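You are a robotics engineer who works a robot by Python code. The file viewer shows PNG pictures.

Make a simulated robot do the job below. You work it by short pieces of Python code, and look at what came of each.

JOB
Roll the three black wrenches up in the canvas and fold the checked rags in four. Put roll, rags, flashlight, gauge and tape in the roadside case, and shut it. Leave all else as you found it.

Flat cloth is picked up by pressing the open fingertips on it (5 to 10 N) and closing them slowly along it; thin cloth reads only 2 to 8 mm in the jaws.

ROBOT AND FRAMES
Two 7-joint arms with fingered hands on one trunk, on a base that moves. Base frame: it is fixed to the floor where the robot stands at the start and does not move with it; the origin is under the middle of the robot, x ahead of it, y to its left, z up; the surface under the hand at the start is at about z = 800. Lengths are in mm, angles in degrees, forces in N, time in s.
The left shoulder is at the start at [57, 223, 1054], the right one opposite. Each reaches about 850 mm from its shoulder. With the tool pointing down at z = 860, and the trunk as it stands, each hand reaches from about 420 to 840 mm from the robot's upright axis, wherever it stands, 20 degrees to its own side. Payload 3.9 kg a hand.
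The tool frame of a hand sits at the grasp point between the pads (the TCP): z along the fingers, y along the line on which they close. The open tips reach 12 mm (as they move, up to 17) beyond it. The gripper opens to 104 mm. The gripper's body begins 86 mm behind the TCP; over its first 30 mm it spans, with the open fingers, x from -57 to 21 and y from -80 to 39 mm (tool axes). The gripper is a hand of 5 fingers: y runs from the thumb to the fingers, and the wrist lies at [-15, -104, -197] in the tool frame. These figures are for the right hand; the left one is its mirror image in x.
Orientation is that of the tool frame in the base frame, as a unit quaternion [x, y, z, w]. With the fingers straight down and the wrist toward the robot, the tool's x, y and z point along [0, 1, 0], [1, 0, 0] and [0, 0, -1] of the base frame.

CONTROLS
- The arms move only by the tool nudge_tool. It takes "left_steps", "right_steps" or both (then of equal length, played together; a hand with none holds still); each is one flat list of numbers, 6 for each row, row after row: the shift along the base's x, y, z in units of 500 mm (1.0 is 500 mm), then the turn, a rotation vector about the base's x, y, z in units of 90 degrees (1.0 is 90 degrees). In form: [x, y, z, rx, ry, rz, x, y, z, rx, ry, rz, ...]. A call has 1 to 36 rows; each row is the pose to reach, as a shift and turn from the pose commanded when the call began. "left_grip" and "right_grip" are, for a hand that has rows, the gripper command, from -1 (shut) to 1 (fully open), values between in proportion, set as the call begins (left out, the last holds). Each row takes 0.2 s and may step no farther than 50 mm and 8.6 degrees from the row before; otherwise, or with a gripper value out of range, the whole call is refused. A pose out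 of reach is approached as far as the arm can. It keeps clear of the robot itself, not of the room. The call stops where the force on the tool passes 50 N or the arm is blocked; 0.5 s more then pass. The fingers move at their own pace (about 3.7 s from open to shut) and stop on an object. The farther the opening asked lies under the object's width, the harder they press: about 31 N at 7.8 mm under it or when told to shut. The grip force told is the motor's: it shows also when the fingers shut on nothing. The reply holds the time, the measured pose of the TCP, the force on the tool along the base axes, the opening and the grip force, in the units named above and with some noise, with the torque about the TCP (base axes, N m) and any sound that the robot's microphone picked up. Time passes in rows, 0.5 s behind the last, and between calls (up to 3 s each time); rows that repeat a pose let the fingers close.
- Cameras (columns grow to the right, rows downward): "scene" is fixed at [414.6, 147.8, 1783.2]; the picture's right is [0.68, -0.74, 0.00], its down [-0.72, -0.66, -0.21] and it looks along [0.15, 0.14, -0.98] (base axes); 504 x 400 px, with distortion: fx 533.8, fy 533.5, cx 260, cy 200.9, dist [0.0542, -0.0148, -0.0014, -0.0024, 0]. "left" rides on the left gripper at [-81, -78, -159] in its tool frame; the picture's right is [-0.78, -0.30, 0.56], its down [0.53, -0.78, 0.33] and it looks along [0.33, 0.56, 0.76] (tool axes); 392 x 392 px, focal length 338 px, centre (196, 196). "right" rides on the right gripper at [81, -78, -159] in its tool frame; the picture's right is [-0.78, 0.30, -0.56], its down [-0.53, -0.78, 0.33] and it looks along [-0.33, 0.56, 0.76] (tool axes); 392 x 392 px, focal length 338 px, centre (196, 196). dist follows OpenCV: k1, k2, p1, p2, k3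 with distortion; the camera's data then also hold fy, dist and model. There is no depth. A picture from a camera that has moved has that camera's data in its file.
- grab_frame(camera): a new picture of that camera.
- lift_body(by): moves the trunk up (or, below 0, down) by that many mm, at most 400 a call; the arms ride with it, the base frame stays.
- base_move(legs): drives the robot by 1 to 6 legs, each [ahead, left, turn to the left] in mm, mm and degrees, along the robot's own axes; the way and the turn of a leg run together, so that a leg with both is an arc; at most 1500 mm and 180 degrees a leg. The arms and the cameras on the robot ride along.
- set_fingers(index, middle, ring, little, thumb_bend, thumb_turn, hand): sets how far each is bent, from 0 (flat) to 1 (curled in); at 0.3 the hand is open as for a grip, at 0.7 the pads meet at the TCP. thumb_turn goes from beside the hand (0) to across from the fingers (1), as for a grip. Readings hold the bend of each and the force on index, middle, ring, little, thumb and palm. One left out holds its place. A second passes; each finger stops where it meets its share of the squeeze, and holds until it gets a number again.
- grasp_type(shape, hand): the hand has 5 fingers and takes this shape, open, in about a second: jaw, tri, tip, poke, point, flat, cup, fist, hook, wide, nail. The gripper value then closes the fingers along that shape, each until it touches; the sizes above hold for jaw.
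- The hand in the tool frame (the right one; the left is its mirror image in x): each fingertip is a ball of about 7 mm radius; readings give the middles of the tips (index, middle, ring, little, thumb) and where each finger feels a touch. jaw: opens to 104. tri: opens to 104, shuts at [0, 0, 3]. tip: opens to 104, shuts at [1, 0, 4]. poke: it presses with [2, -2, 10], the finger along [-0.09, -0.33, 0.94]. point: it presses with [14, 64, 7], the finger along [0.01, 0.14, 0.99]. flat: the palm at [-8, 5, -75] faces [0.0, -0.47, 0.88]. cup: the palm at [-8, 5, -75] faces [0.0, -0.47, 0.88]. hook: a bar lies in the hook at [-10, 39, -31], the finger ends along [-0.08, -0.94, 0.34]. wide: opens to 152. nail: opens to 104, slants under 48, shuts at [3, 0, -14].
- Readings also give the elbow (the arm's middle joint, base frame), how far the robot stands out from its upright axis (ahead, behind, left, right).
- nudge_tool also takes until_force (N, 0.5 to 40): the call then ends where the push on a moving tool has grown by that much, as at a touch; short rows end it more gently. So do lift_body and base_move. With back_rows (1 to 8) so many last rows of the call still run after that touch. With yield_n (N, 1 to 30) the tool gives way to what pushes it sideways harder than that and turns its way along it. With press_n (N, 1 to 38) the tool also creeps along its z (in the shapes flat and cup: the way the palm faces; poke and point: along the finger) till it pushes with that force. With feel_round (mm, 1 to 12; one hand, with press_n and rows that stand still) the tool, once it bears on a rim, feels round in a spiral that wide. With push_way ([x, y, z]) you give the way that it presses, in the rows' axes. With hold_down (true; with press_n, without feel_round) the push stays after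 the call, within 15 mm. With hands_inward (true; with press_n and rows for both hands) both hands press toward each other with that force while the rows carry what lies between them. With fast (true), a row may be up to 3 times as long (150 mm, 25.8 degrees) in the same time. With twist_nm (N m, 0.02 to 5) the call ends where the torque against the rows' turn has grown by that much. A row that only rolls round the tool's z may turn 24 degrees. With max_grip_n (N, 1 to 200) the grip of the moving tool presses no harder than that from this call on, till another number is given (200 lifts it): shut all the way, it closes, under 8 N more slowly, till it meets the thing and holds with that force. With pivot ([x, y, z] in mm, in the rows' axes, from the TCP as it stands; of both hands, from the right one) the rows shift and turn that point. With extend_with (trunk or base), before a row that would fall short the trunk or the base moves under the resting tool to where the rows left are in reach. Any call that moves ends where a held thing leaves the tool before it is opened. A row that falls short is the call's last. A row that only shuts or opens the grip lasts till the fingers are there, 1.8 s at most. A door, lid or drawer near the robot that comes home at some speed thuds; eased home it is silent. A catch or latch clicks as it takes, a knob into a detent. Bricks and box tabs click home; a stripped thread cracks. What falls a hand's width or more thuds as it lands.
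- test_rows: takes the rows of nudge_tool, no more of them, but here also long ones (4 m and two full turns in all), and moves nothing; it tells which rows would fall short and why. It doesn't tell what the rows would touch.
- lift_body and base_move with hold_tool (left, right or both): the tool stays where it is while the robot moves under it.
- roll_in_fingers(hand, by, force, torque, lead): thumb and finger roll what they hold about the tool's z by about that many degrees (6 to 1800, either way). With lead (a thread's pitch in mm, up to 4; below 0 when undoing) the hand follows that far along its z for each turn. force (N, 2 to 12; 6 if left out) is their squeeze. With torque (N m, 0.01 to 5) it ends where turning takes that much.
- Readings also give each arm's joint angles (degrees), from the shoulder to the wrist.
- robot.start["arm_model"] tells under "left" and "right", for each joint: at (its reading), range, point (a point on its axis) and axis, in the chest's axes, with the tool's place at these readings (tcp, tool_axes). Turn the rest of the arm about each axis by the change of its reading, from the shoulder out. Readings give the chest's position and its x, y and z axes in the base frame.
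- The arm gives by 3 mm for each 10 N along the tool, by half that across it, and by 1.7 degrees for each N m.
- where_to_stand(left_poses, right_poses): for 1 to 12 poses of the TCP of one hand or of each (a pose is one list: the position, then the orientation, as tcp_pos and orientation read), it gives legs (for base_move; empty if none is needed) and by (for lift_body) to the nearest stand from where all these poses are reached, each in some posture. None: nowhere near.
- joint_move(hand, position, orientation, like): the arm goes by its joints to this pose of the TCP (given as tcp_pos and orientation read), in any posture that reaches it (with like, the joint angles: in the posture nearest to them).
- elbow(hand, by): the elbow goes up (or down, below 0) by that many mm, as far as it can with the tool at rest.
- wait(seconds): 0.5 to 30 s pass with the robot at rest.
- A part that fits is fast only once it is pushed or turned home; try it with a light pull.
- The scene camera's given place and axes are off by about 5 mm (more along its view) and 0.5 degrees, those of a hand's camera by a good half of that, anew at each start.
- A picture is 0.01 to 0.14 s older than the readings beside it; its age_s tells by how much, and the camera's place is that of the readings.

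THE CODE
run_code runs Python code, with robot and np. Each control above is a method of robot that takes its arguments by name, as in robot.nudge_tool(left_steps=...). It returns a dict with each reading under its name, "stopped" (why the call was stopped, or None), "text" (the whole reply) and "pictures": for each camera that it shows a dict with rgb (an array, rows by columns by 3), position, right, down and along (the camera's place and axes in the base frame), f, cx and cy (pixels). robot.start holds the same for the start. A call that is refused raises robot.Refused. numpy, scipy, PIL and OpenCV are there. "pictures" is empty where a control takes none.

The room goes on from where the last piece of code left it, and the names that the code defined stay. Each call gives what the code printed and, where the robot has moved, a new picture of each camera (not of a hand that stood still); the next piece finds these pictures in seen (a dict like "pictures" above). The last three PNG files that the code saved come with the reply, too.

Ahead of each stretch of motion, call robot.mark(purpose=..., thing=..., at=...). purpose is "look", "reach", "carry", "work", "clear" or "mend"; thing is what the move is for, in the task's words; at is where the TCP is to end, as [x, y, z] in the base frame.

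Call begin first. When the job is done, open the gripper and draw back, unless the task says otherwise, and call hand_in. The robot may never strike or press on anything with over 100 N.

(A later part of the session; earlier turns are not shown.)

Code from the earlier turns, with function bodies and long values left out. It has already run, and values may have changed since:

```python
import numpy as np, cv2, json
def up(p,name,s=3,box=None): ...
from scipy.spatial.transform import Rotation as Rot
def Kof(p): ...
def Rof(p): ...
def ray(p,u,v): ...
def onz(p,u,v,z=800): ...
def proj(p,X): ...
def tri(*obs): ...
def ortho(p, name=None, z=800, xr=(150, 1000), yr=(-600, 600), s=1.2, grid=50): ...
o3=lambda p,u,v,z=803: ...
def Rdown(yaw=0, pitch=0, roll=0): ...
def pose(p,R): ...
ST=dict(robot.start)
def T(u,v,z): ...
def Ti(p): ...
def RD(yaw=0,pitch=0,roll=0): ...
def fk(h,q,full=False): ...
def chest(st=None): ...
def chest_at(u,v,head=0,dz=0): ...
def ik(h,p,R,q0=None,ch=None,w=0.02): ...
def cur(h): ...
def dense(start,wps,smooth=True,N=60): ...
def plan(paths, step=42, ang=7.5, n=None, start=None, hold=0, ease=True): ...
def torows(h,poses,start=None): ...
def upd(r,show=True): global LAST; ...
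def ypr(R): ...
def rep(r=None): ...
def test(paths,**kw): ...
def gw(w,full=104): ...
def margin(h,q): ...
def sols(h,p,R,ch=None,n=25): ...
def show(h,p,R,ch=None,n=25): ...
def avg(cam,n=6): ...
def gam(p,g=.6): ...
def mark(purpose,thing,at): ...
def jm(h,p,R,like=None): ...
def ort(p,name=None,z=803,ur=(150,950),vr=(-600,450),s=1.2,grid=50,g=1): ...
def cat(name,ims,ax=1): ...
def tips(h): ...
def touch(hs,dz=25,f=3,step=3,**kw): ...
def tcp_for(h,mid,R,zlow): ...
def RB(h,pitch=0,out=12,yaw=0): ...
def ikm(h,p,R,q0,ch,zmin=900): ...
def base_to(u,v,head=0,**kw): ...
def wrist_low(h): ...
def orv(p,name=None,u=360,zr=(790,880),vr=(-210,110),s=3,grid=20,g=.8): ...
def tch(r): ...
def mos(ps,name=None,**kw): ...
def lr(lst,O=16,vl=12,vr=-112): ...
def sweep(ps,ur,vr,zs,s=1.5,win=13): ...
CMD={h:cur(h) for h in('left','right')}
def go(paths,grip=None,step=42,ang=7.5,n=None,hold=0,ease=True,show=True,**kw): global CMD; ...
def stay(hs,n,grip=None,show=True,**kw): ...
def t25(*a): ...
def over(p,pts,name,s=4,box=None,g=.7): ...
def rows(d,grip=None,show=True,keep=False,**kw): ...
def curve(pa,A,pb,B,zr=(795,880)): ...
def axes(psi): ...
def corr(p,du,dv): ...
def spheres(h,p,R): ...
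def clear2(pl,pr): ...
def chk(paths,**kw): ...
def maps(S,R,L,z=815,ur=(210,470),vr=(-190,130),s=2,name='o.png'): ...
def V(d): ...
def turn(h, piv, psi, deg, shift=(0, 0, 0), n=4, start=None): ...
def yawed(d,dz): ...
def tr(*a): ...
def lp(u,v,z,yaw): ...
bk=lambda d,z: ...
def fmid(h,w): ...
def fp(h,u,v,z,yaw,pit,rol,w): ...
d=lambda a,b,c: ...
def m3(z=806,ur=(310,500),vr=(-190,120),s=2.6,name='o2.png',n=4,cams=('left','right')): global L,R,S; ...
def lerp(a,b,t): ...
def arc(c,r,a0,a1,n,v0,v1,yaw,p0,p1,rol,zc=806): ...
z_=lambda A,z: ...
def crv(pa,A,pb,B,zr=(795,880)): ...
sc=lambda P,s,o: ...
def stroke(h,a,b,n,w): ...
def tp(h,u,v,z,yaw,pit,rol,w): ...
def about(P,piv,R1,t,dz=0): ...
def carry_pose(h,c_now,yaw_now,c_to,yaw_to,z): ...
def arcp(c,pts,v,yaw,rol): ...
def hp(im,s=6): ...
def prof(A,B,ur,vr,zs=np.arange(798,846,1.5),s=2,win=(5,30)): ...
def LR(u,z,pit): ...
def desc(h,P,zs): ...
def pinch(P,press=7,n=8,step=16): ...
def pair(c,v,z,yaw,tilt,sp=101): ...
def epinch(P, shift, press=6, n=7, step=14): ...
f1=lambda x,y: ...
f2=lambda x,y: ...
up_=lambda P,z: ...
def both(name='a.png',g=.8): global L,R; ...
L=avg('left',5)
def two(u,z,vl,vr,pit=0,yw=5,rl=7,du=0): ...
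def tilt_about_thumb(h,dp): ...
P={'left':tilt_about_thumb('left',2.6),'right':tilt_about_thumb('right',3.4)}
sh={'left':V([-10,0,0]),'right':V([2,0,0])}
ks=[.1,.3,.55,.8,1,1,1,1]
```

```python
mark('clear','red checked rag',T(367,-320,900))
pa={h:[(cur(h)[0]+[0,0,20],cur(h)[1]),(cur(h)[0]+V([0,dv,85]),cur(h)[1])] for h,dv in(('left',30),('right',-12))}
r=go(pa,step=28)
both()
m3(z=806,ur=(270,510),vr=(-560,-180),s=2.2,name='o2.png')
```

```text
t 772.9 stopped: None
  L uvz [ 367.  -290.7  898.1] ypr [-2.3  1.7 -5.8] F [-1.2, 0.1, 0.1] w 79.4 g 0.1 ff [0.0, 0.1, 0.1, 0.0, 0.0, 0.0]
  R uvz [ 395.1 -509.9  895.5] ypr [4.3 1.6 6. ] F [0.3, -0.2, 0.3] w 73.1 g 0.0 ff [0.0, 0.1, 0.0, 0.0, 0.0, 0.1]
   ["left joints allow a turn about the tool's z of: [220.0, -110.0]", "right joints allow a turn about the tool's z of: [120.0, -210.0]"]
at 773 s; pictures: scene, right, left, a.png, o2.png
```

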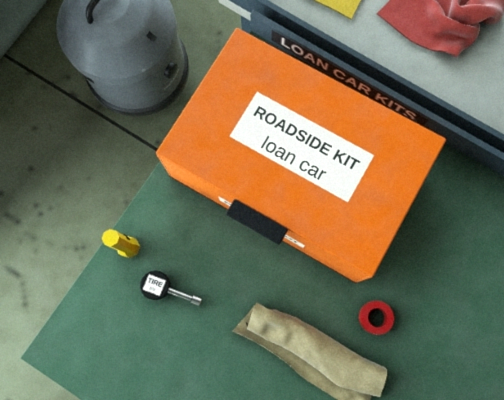

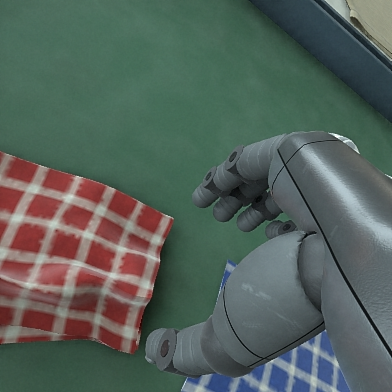

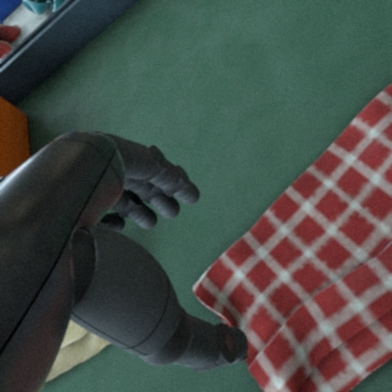

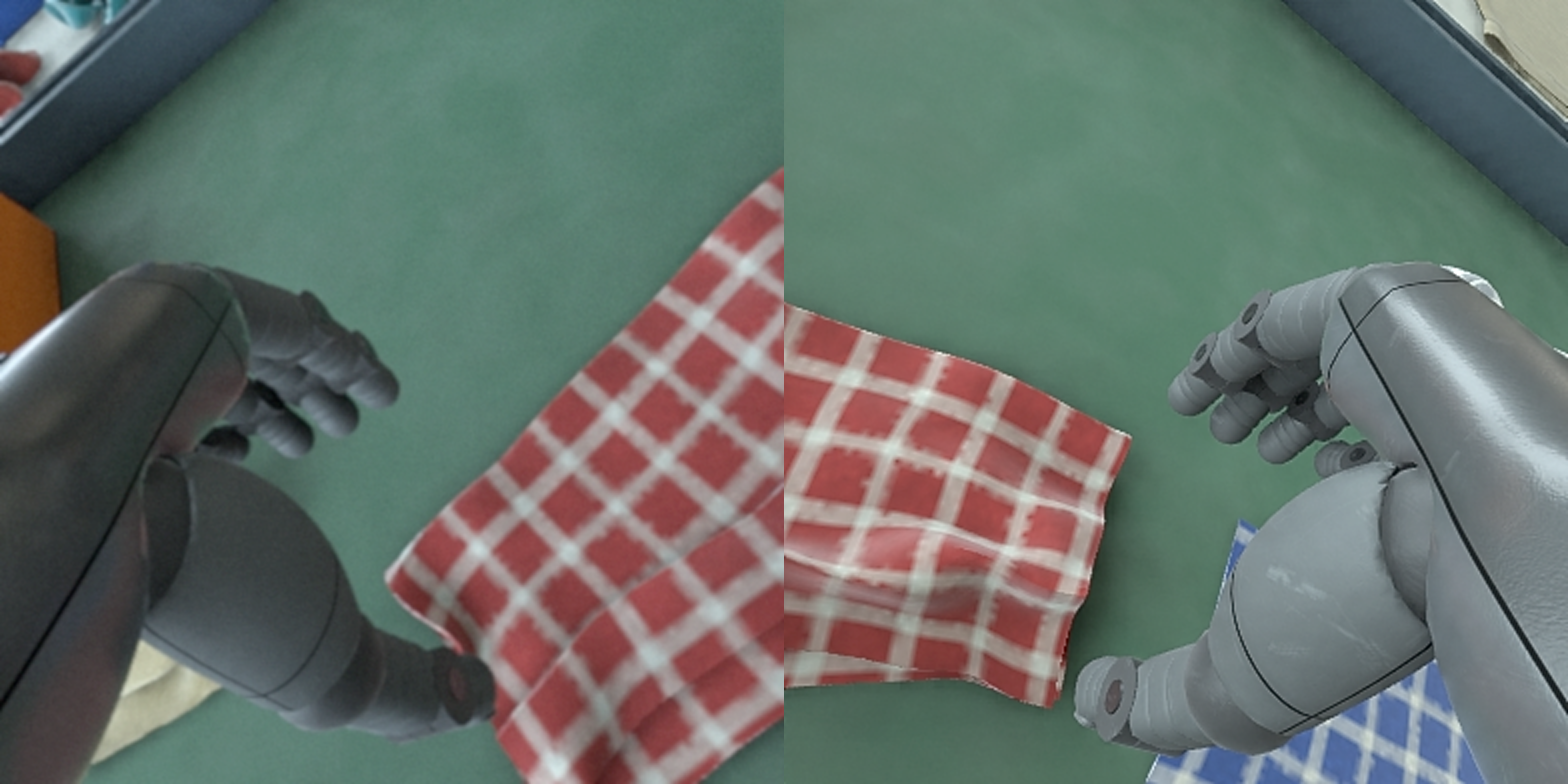

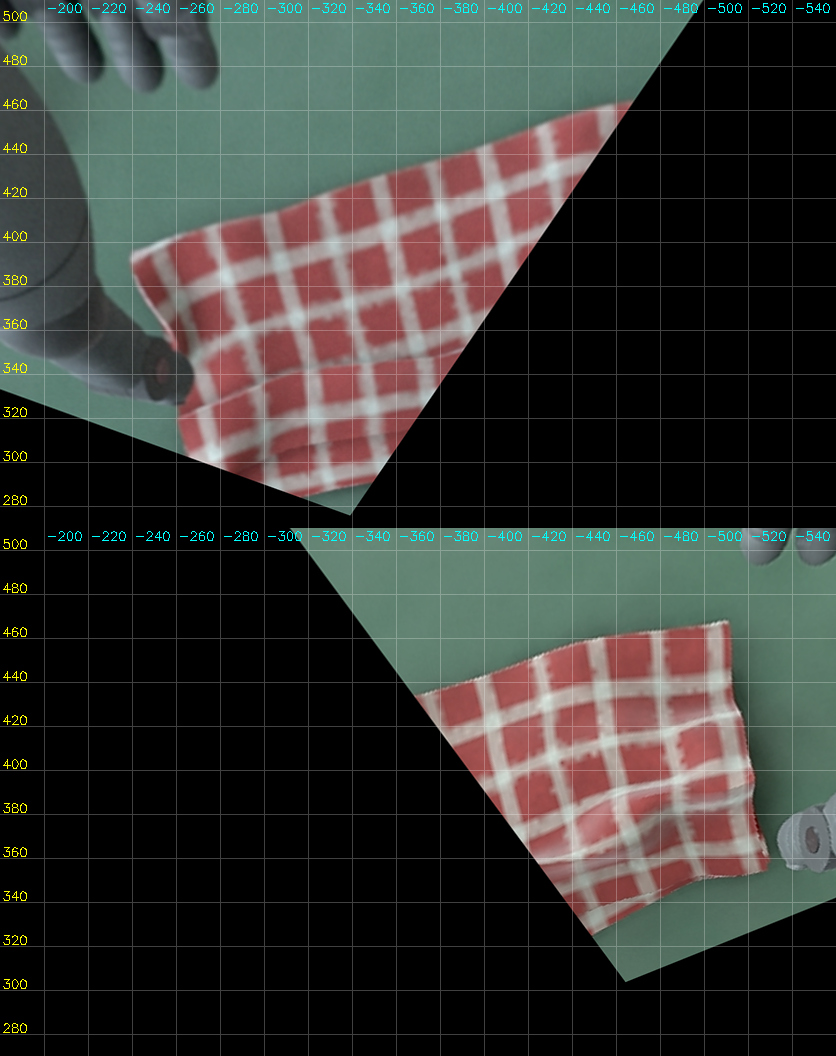

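```python
def pair2(c,v,z,yaw,sp,rl=0,rr=0,pl=0,pr=0,dv=0):
    a=np.radians(yaw);e=np.array([np.cos(a),np.sin(a)])*sp/2;f=np.array([-np.sin(a),np.cos(a)])*dv/2
    # rl, rr: lean of the bodies away from each other (deg)
    return (T(c-e[0]+f[0],v-e[1]+f[1],z),RD(yaw)*RD(0).inv()*Rot.from_rotvec(V([0,-1,0])*np.radians(rl))*RD(-90,pl,0)),(T(c+e[0]-f[0],v+e[1]-f[1],z),RD(yaw)*RD(0).inv()*Rot.from_rotvec(V([0,1,0])*np.radians(rr))*RD(90,pr,0))
for sp,rl,rr in [(100,0,0),(85,3,4),(80,4,6),(75,5,7),(70,5,8)]:
    P=pair2(340,-275,813,15,sp,rl,rr)
    print(sp,rl,rr,clear2(*P),[np.round(ypr(p[1]),1) for p in P])
    for h,p in zip(('left','right'),P):
        ft=np.array([[-6,28,4.4],[11,28,4.6],[28,28,.5],[0,-29,2.6]]);
        if h=='right': ft[:,0]*=-1
        print('    ',np.array([Ti(p[0]+p[1].apply(x)) for x in ft]).round(1).tolist(),Ti(p[0]+p[1].apply([0,0,-150])).round())
```

```text
100 0 0 (41, 20) [array([-75.,  -0.,   0.]), array([105.,  -0.,   0.])]
     [[293.2, -316.5, 808.6], [309.6, -312.1, 808.4], [326.0, -307.7, 812.5], [284.2, -259.9, 810.4]] [ 292. -288.  963.]
     [[375.3, -236.6, 808.6], [391.7, -232.2, 808.4], [408.1, -227.8, 812.5], [395.8, -290.1, 810.4]] [ 388. -262.  963.]
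85 3 4 (43, 18) [array([-75.,  -0.,   3.]), array([105.,  -0.,   4.])]
     [[300.6, -314.5, 808.3], [317.0, -310.1, 809.0], [333.2, -305.8, 814.0], [291.6, -258.0, 810.4]] [ 291. -288.  963.]
     [[367.7, -238.6, 809.0], [384.1, -234.2, 807.6], [400.8, -229.7, 810.5], [388.4, -292.1, 810.4]] [ 391. -261.  963.]
80 4 6 (44, 18) [array([-75.,  -0.,   4.]), array([105.,  -0.,   6.])]
     [[303.1, -313.9, 808.2], [319.5, -309.5, 809.2], [335.6, -305.2, 814.5], [294.0, -257.3, 810.4]] [ 291. -288.  963.]
     [[365.2, -239.3, 809.3], [381.5, -234.9, 807.3], [398.2, -230.4, 809.6], [385.9, -292.7, 810.4]] [ 394. -261.  962.]
75 5 7 (45, 17) [array([-75.,  -0.,   5.]), array([105.,  -0.,   7.])]
     [[305.6, -313.2, 808.1], [322.0, -308.8, 809.4], [338.0, -304.5, 814.9], [296.5, -256.6, 810.4]] [ 291. -288.  962.]
     [[362.7, -239.9, 809.4], [379.0, -235.6, 807.1], [395.8, -231.1, 809.1], [383.4, -293.4, 810.4]] [ 394. -261.  962.]
70 5 8 (45, 14) [array([-75.,  -0.,   5.]), array([105.,   0.,   8.])]
     [[308.0, -312.6, 808.1], [324.4, -308.2, 809.4], [340.4, -303.9, 814.9], [298.9, -256.0, 810.4]] [ 294. -287.  962.]
     [[360.2, -240.6, 809.5], [376.5, -236.2, 806.9], [393.3, -231.7, 808.6], [381.0, -294.0, 810.4]] [ 394. -261.  962.]
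at 773 s; pictures: none, as the robot has not moved
```

```python
PL,PR=pair2(340,-275,868,15,80,4,6)
pa={'left':[(T(325,-262,905),RD(-45,0,-3)),(T(303,-275,900),RD(-72,0,4)),PL],'right':[(T(420,-470,915),RD(60,0,3)),(T(405,-350,905),RD(100,0,6)),PR]}
chk(pa,step=45,ang=8)
```

```text
cam/body clearance [(69, 194), (95, 192), (119, 187), (141, 180), (162, 171), (181, 161), (198, 149), (199, 137), (192, 121), (178, 98), (160, 75), (139, 53), (116, 37), (84, 30), (56, 25), (44, 18)]
16 rows: every row is in reach
at 773 s; pictures: scene
```

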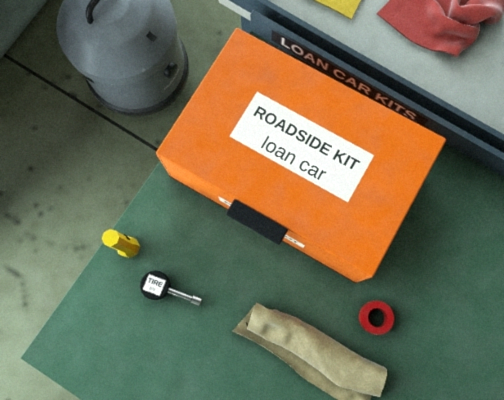

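```python
mark('reach','red checked rag',PL[0])
r=go(pa,grip={'left':gw(46),'right':gw(46)},step=45,ang=8)
both()
m3(z=806,ur=(250,450),vr=(-420,-180),s=3,name='o2.png')
print(ST['left_elbow'],ST['right_elbow'])
```

```text
t 777.3 stopped: None
  L uvz [ 301.2 -284.3  867.5] ypr [-75.2  -0.1   3.7] F [-1.4, 0.4, 0.1] w 44.9 g 0.2 ff [0.0, 0.0, 0.1, 0.0, 0.0, 0.0]
  R uvz [ 378.6 -264.2  868.1] ypr [105.2   0.    6.3] F [0.3, -0.2, 0.3] w 45.4 g 0.1 ff [0.1, 0.0, 0.0, 0.0, 0.0, 0.1]
   ["left joints allow a turn about the tool's z of: [90.0, -150.0]", "right joints allow a turn about the tool's z of: [100.0, -30.0]"]
[122.0, 110.0, 1048.0] [353.0, -540.0, 1056.0]
at 777 s; pictures: scene, right, left, a.png, o2.png
```

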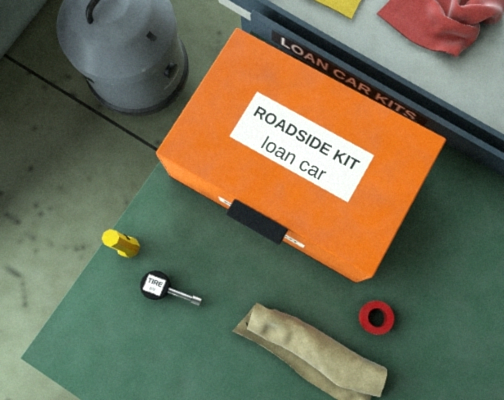

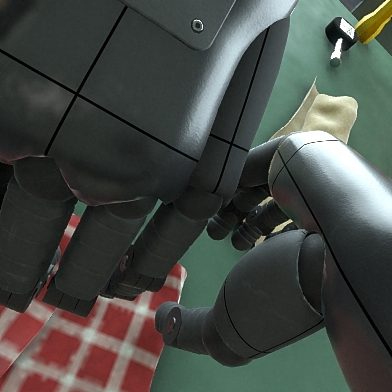

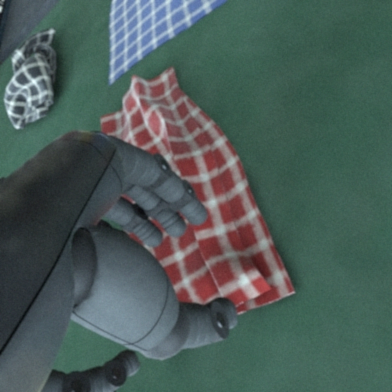

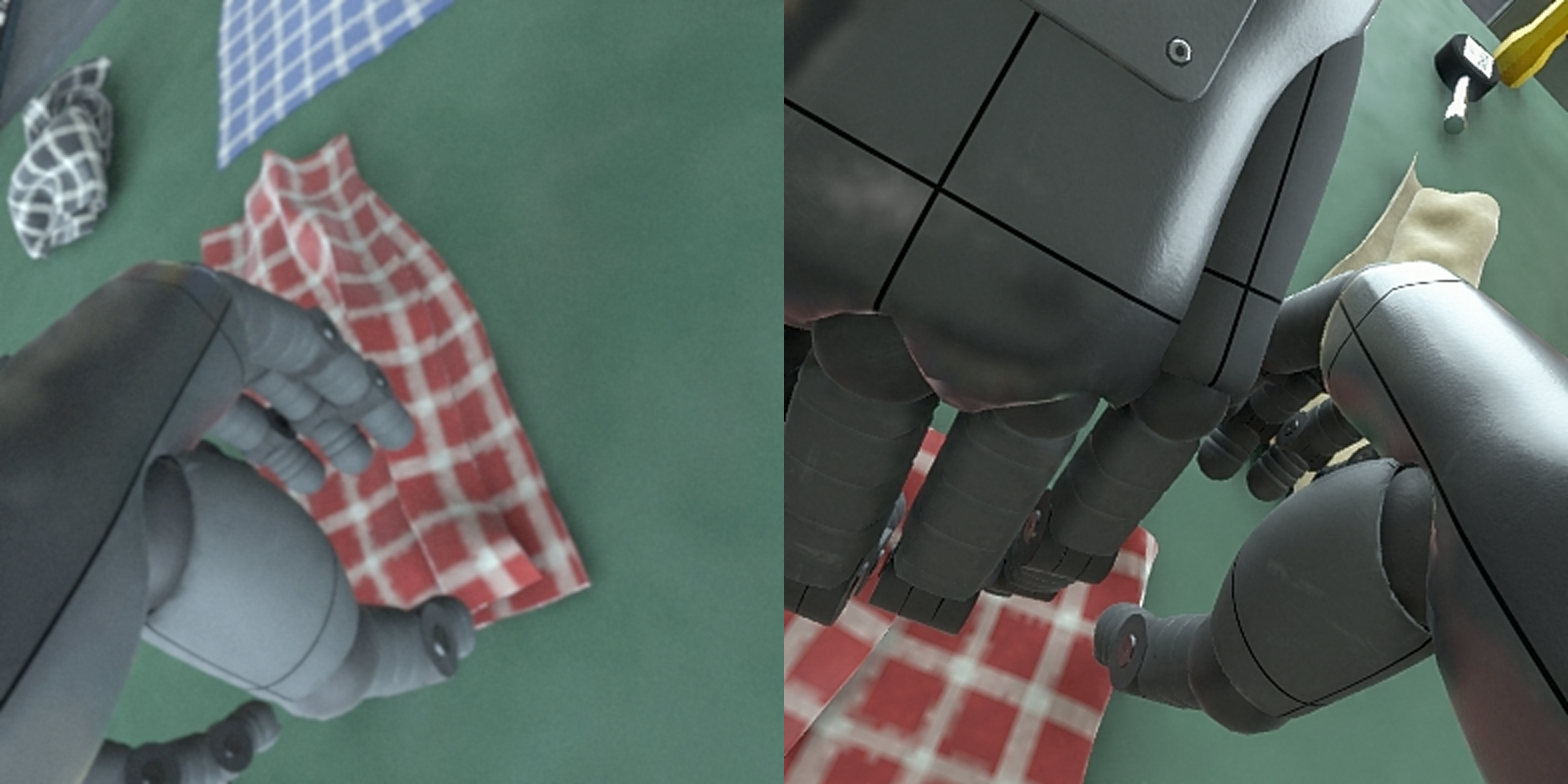

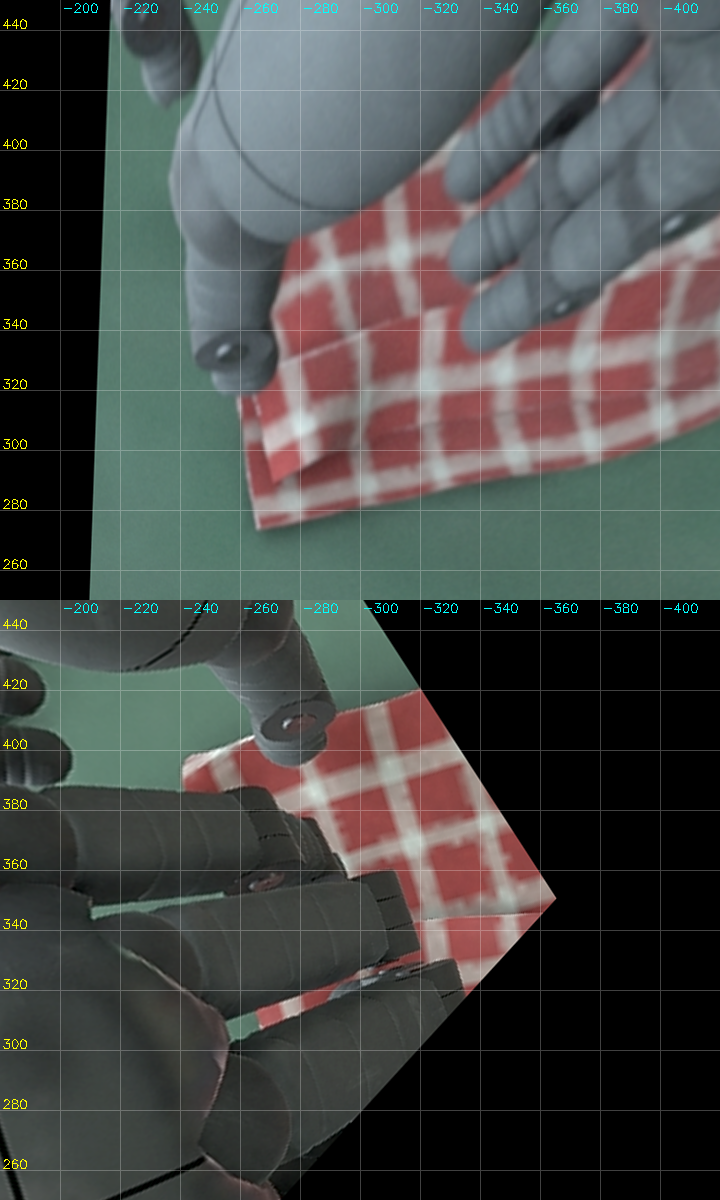

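```python
PL,PR=pair2(342,-274,813,13,74,5,7,pl=4.5,pr=0)
PL=(PL[0]+V([0,0,0.5]),PL[1])
print(clear2(PL,PR))
for h,p in zip(('left','right'),(PL,PR)):
    print('    ',np.array([Ti(p[0]+p[1].apply(x)) for x in ST[h+'_fingertips']]).round(1).tolist())
```

```text
(49, 19)
     [[306.8, -312.6, 810.9], [324.5, -309.9, 813.0], [338.8, -306.2, 818.9], [352.5, -304.0, 832.2], [299.7, -252.7, 808.3]]
     [[364.7, -238.2, 810.0], [381.5, -234.1, 808.0], [398.7, -230.1, 809.6], [412.1, -223.6, 819.9], [384.7, -296.4, 810.6]]
at 777 s; pictures: none, as the robot has not moved
```

```python
PL,PR=pair2(345.5,-273.5,813,13,73,2.5,9,pl=3.8,pr=0)
PL=(PL[0]+V([0,0,0.2]),PL[1]);PR=(PR[0]+V([0,-1,0]),PR[1])
print(clear2(PL,PR))
for h,p in zip(('left','right'),(PL,PR)):
    print('    ',np.array([Ti(p[0]+p[1].apply(x)) for x in ST[h+'_fingertips']]).round(1).tolist())
if clear2(PL,PR)[1]>=12:
    r=go({'left':[up_(PL,12)],'right':[up_(PR,12)]},step=24,show=False)
    ev=V([np.sin(np.radians(13)),-np.cos(np.radians(13)),0])
    r=epinch({'left':PL,'right':PR},{'left':ev*21,'right':ev*21},press=6)
    both()
```

```text
(52, 17)
     [[310.7, -311.9, 810.5], [328.5, -309.2, 811.8], [343.0, -305.6, 817.0], [357.3, -303.4, 829.8], [303.4, -252.1, 808.4]]
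     [[367.6, -238.8, 810.2], [384.3, -234.7, 807.6], [401.6, -230.8, 808.6], [415.3, -224.2, 818.4], [387.7, -297.0, 810.6]]
left [[311.1, -311.9, 811.3], [329.0, -309.3, 812.5], [304.1, -250.9, 810.6]]
right [[367.8, -237.5, 811.0], [385.1, -234.9, 808.2], [387.7, -295.7, 811.1]]
t 782.5 stopped: None
  L uvz [ 315.6 -302.7  815.2] ypr [-77.3   4.3   2.6] F [-0.3, -0.1, 4.6] w 0.0 g 31.5 ff [0.0, 0.0, 0.0, 0.0, 0.0, 0.0]
  R uvz [ 384.3 -284.   814.9] ypr [103.    0.3   9. ] F [-3.1, 0.6, 7.4] w 0.0 g 26.9 ff [0.1, 4.0, 0.0, 0.1, 0.0, 0.0]
   ["left joints allow a turn about the tool's z of: [100.0, -160.0]", "right joints allow a turn about the tool's z of: [110.0, -30.0]"]
at 783 s; pictures: scene, right, left, a.png
```

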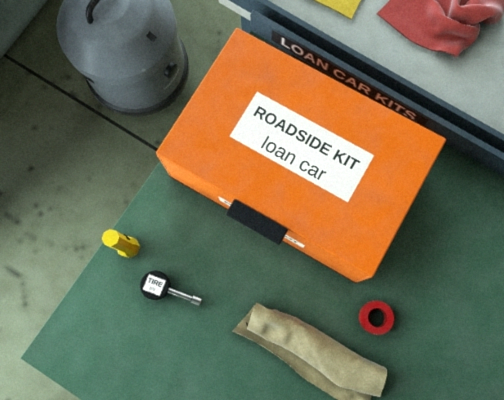

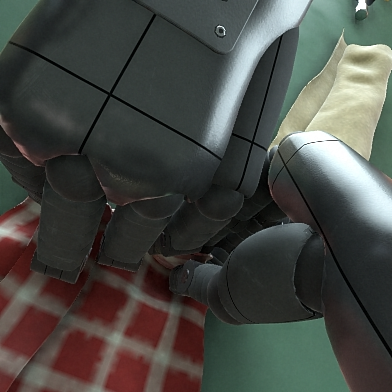

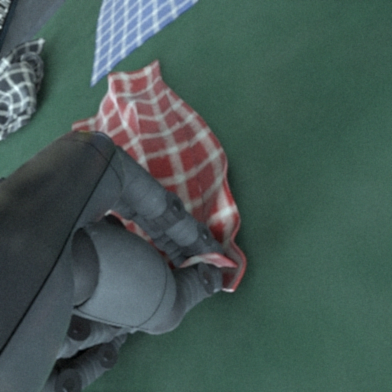

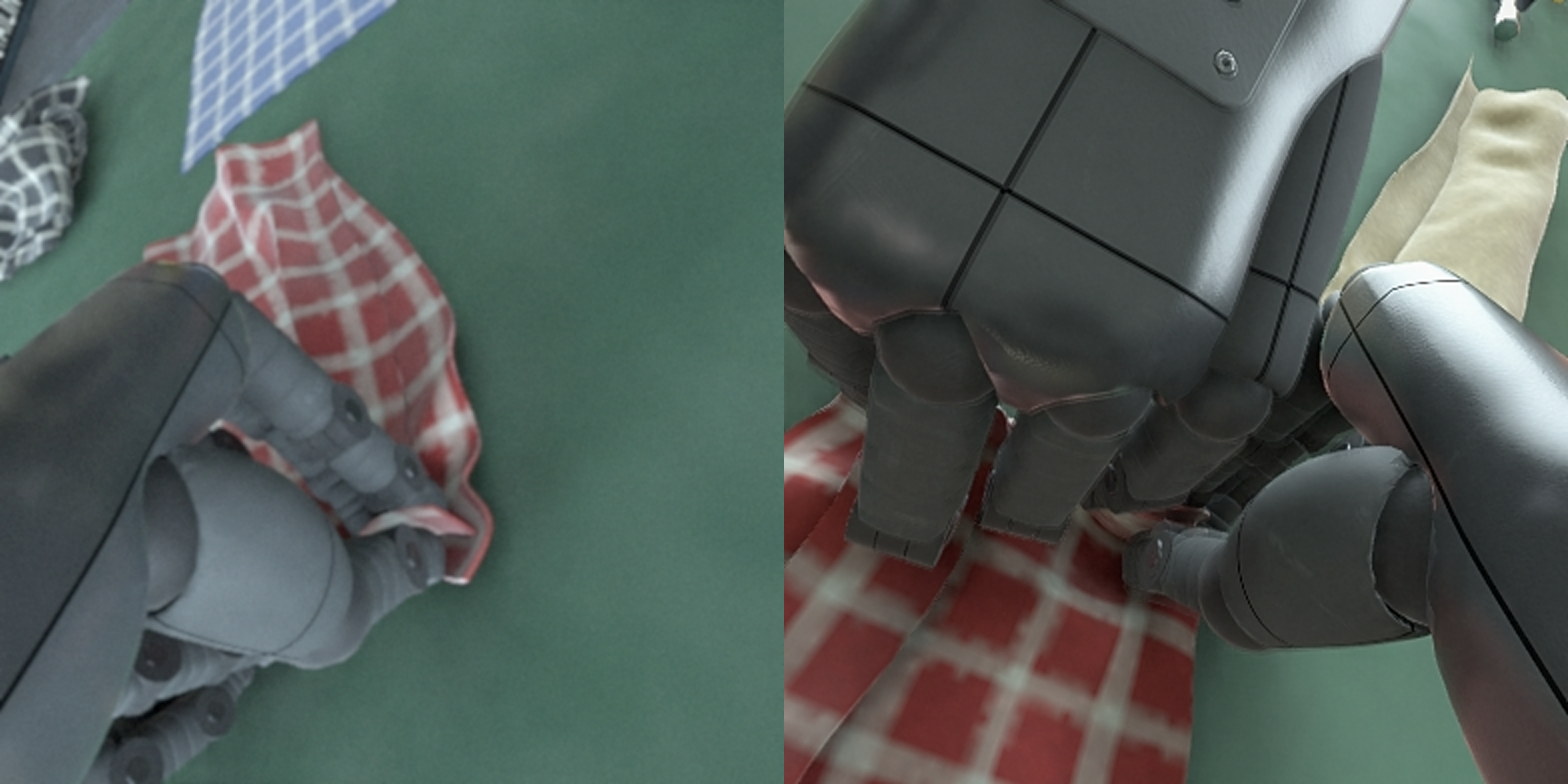

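```python
L0=avg('left',5);up(gam(L0,.8),'l0.png',6,(160,200,290,320))
mark('work','red checked rag',cur('left')[0]+[0,0,35])
pa={h:[(cur(h)[0]+ev*8+[0,0,35],cur(h)[1])] for h in('left','right')}
r=go(pa,step=14)
both();up(gam(L,.8),'l.png',5,(150,170,330,350))
```

```text
t 784.9 stopped: None
  L uvz [ 316.9 -310.9  848. ] ypr [-77.3   4.1   2.4] F [-1.2, 0.0, -0.2] w 0.0 g 31.1 ff [0.1, 0.1, 0.0, 0.0, 0.0, 0.0]
  R uvz [ 387.4 -294.1  845.2] ypr [102.8  -0.    9. ] F [-0.2, -0.3, 0.5] w 0.0 g 14.5 ff [0.0, 0.0, 0.0, 0.0, 0.0, 0.0]
   ["left joints allow a turn about the tool's z of: [90.0, -160.0]", "right joints allow a turn about the tool's z of: [110.0, -30.0]"]
at 785 s; pictures: scene, right, left, l0.png, a.png, l.png
```

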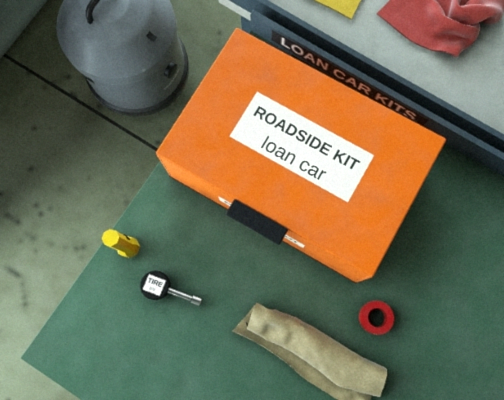

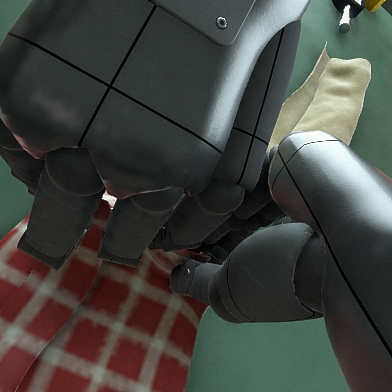

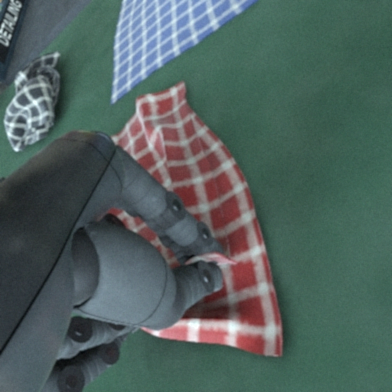

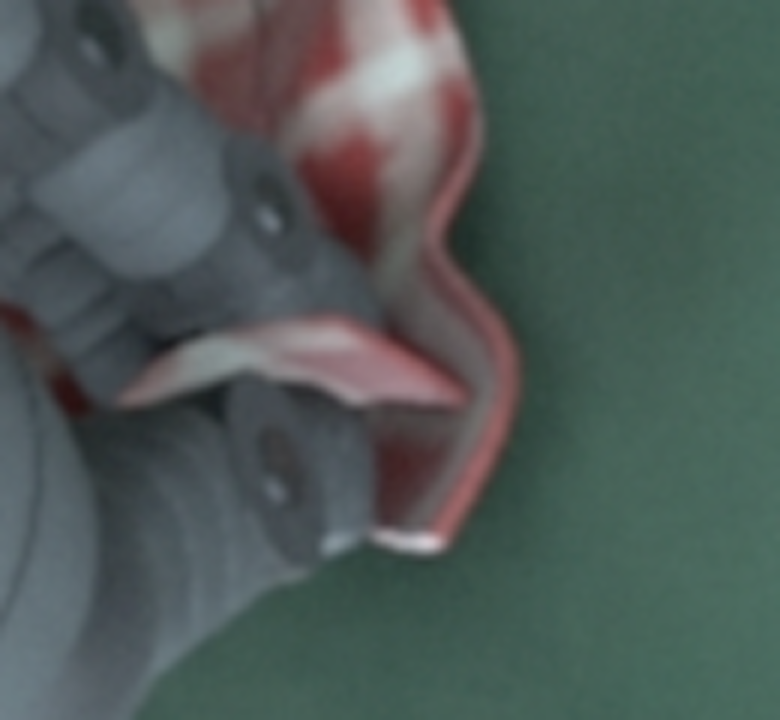

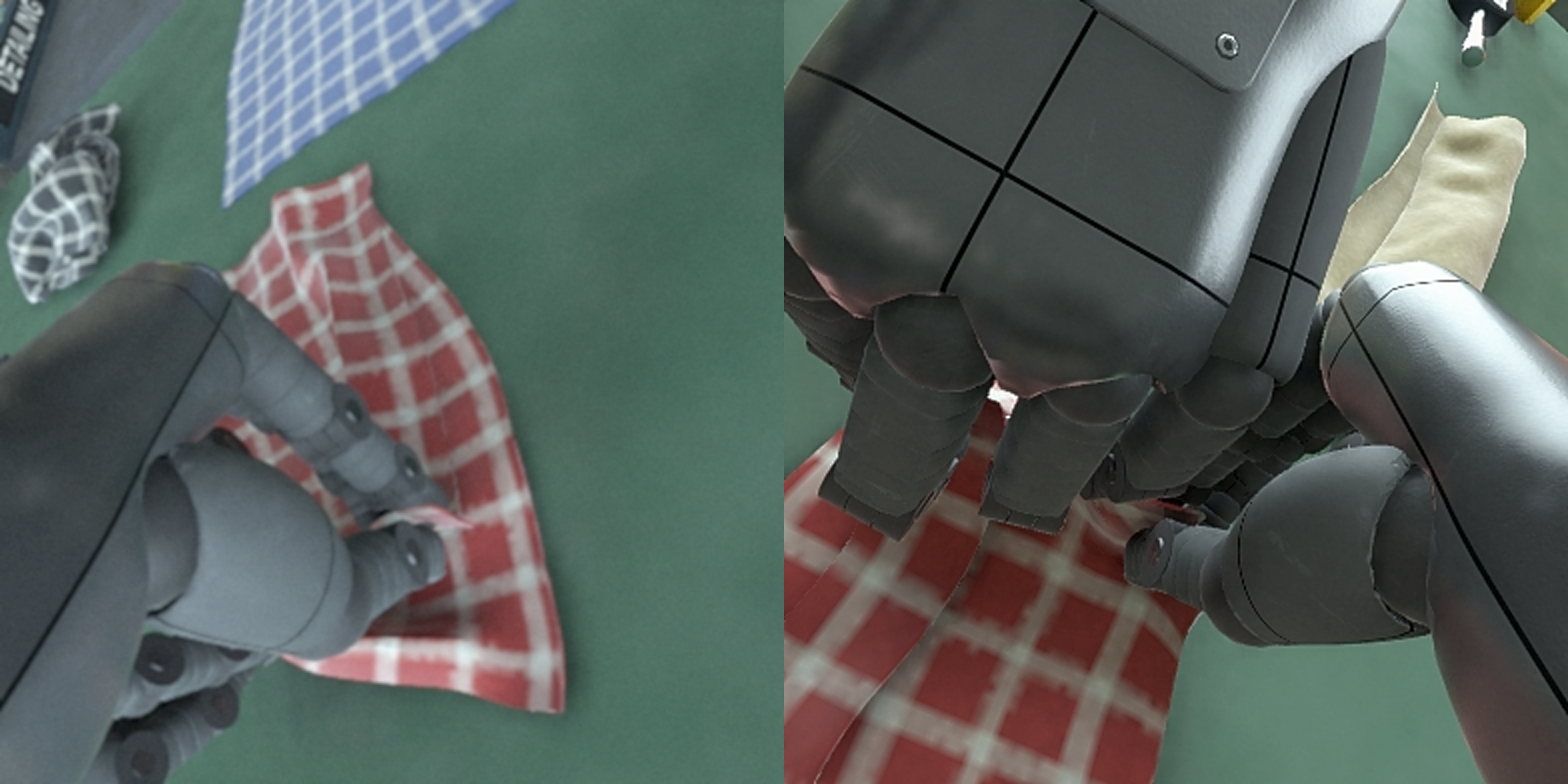

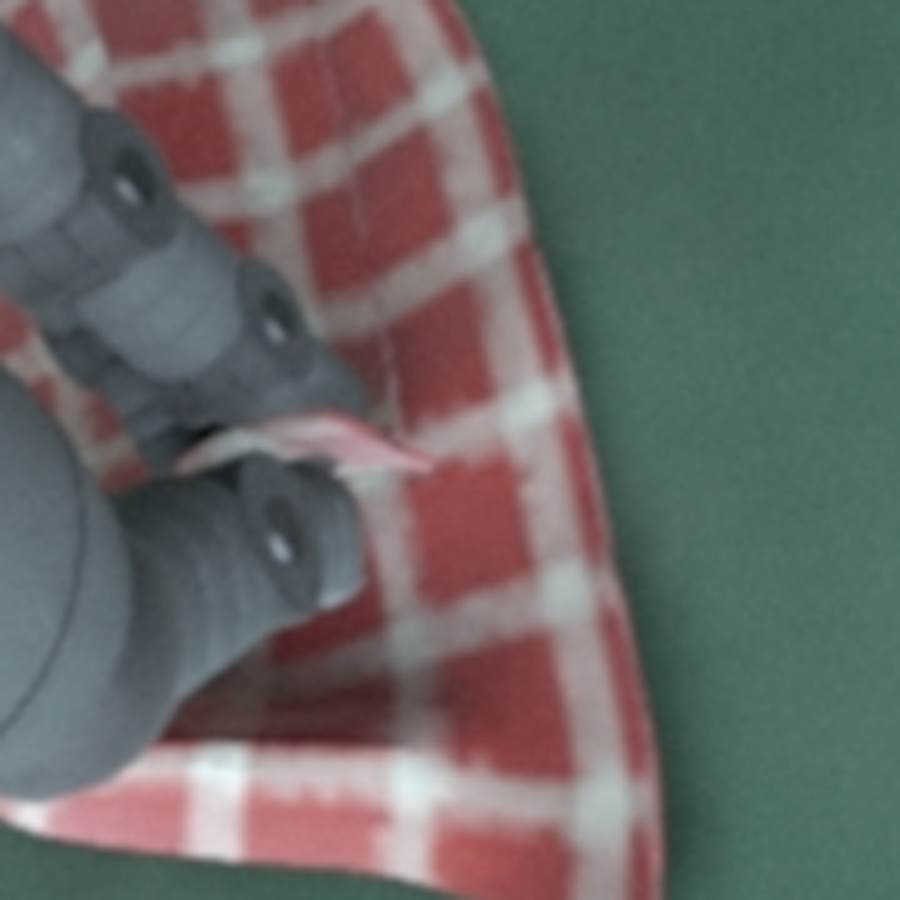

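```python
print(Ti(onz(L,281,356,802)).round(),Ti(onz(L,185,82,815)).round())
mark('mend','red checked rag',T(314,-298,822))
pa={'left':[(T(314,-296,822),cur('left')[1])],'right':[(T(384,-279,820),cur('right')[1])]}
r=go(pa,step=14,show=False)
r=stay(['left','right'],6,gw(42),show=False)
pa={h:[(cur(h)[0]+[0,0,22],cur(h)[1]),(cur(h)[0]+ev*40+[0,0,62],cur(h)[1])] for h in('left','right')}
r=go(pa,step=25)
both()
m3(z=806,ur=(250,490),vr=(-560,-200),s=2.4,name='o2.png')
```

```text
[ 300. -260.  802.] [ 338. -505.  815.]
t 789.7 stopped: None
  L uvz [ 322.5 -335.   884. ] ypr [-77.2   4.1   2.4] F [-1.5, 0.4, 0.3] w 42.8 g 0.1 ff [0.0, 0.0, 0.0, 0.1, 0.0, 0.0]
  R uvz [ 392.6 -317.3  882.3] ypr [103.  -0.   9.] F [0.1, -0.4, 0.2] w 42.8 g 0.1 ff [0.0, 0.1, 0.1, 0.0, 0.0, 0.0]
   ["left joints allow a turn about the tool's z of: [90.0, -160.0]", "right joints allow a turn about the tool's z of: [110.0, -30.0]"]
at 790 s; pictures: scene, right, left, a.png, o2.png
```

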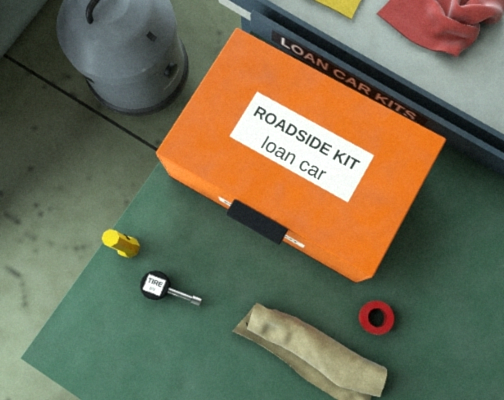

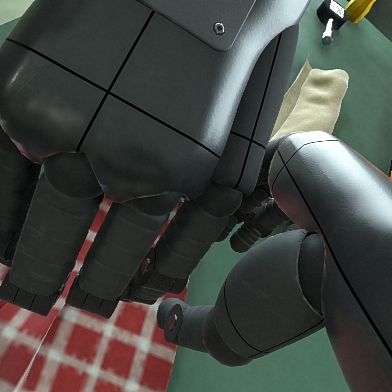

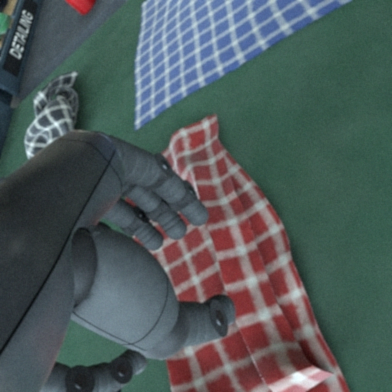

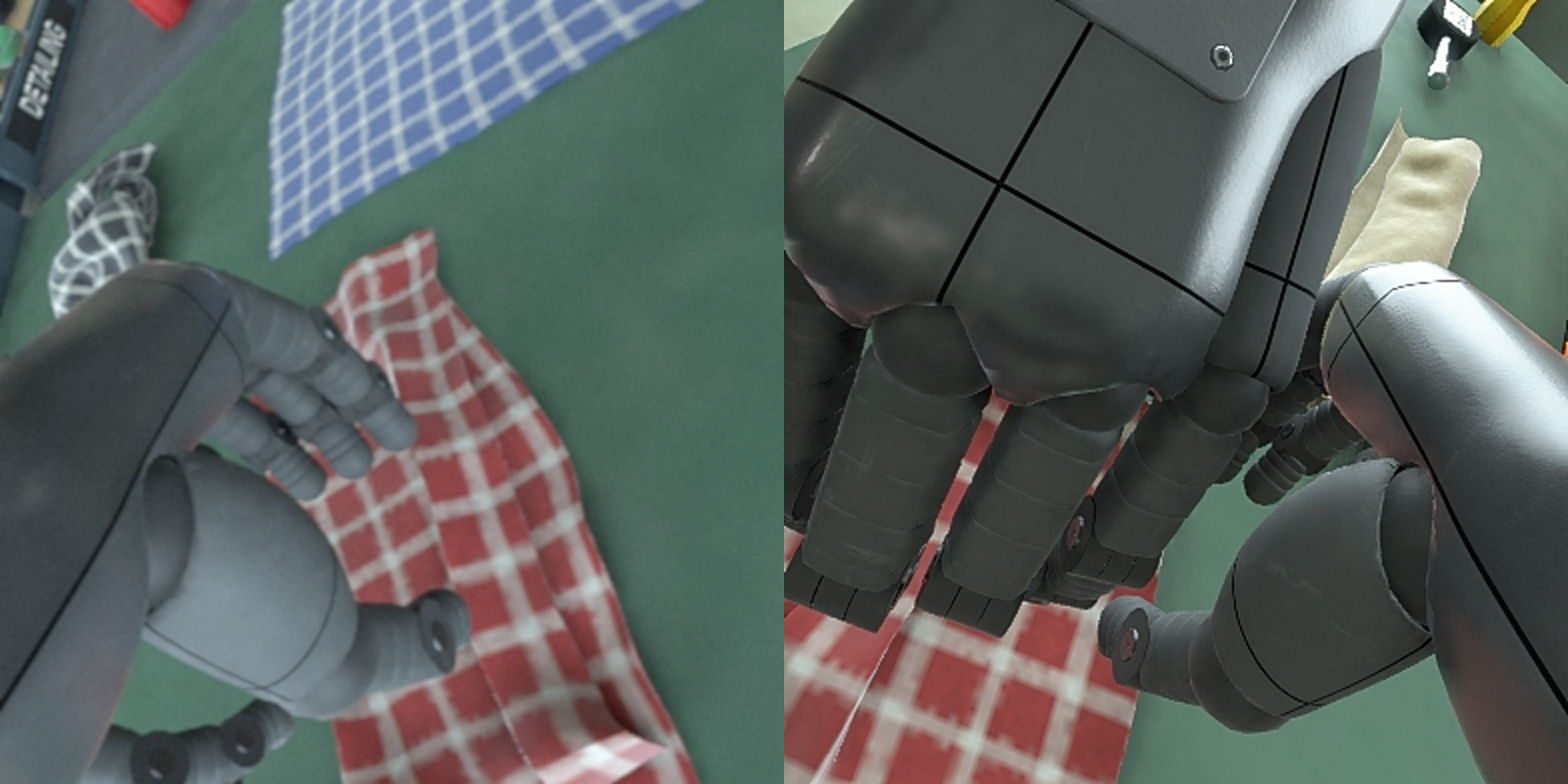

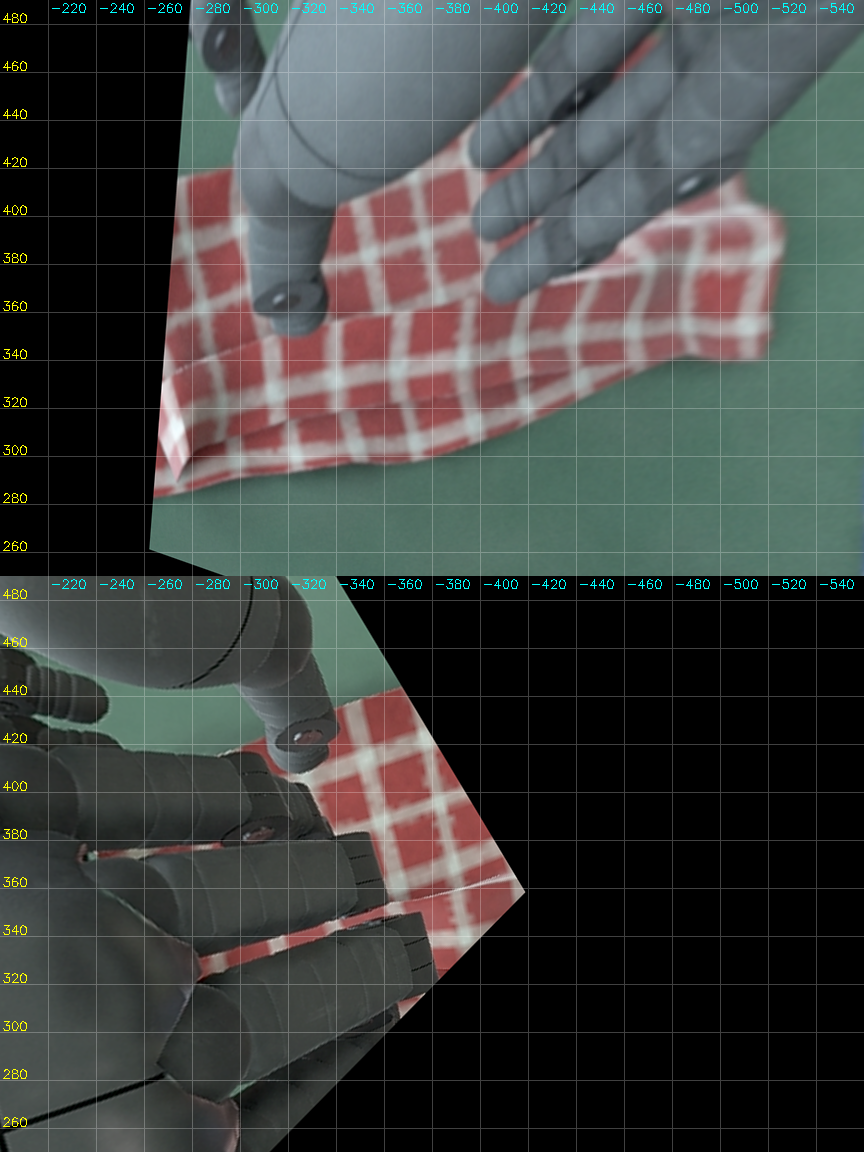

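```python
def RY(yaw,hand_yaw,pit,lean):
    # lean>0: body leans away from the robot (toward +u of the strip)
    return RD(yaw)*RD(0).inv()*Rot.from_rotvec(V([0,1,0])*np.radians(lean))*RD(hand_yaw,pit,0)
PL=(T(321.5,-395.5,812.3),RY(20,-90,0.7,-2.5));PR=(T(426,-372,812.5),RY(15,90,0.7,3))
print(clear2(PL,PR))
for h,p in zip(('left','right'),(PL,PR)):
    print('    ',np.array([Ti(p[0]+p[1].apply(x)) for x in ST[h+'_fingertips']]).round(1).tolist())
mark('reach','red checked rag',PL[0])
pa={'left':[up_(PL,42)],'right':[up_(PR,42)]}
chk(pa,step=30)
r=go(pa,step=30)
both()
m3(z=804,ur=(270,470),vr=(-500,-280),s=3.4,name='o2.png')
```

```text
(50, 40)
     [[325.5, -423.2, 808.3], [341.2, -418.0, 808.5], [356.5, -414.4, 814.0], [372.3, -410.5, 826.7], [312.8, -368.1, 808.7]]
     [[412.6, -345.0, 809.3], [428.7, -341.0, 808.4], [445.1, -337.7, 811.2], [459.9, -330.2, 822.3], [434.1, -400.2, 809.7]]
cam/body clearance [(49, 24), (49, 32), (50, 40)]
3 rows: every row is in reach
t 790.9 stopped: None
  L uvz [ 321.8 -395.8  853.6] ypr [-70.    0.7   2.7] F [-1.2, 0.4, 0.2] w 42.8 g 0.1 ff [0.0, 0.0, 0.1, 0.0, 0.1, 0.0]
  R uvz [ 425.9 -373.   854.5] ypr [105.4   0.9   3.1] F [0.4, -0.1, 0.4] w 42.8 g 0.0 ff [0.0, 0.0, 0.1, 0.0, 0.0, 0.0]
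   ["left joints allow a turn about the tool's z of: [100.0, -170.0]", "right joints allow a turn about the tool's z of: [110.0, -30.0]"]
at 791 s; pictures: scene, right, left, a.png, o2.png
```

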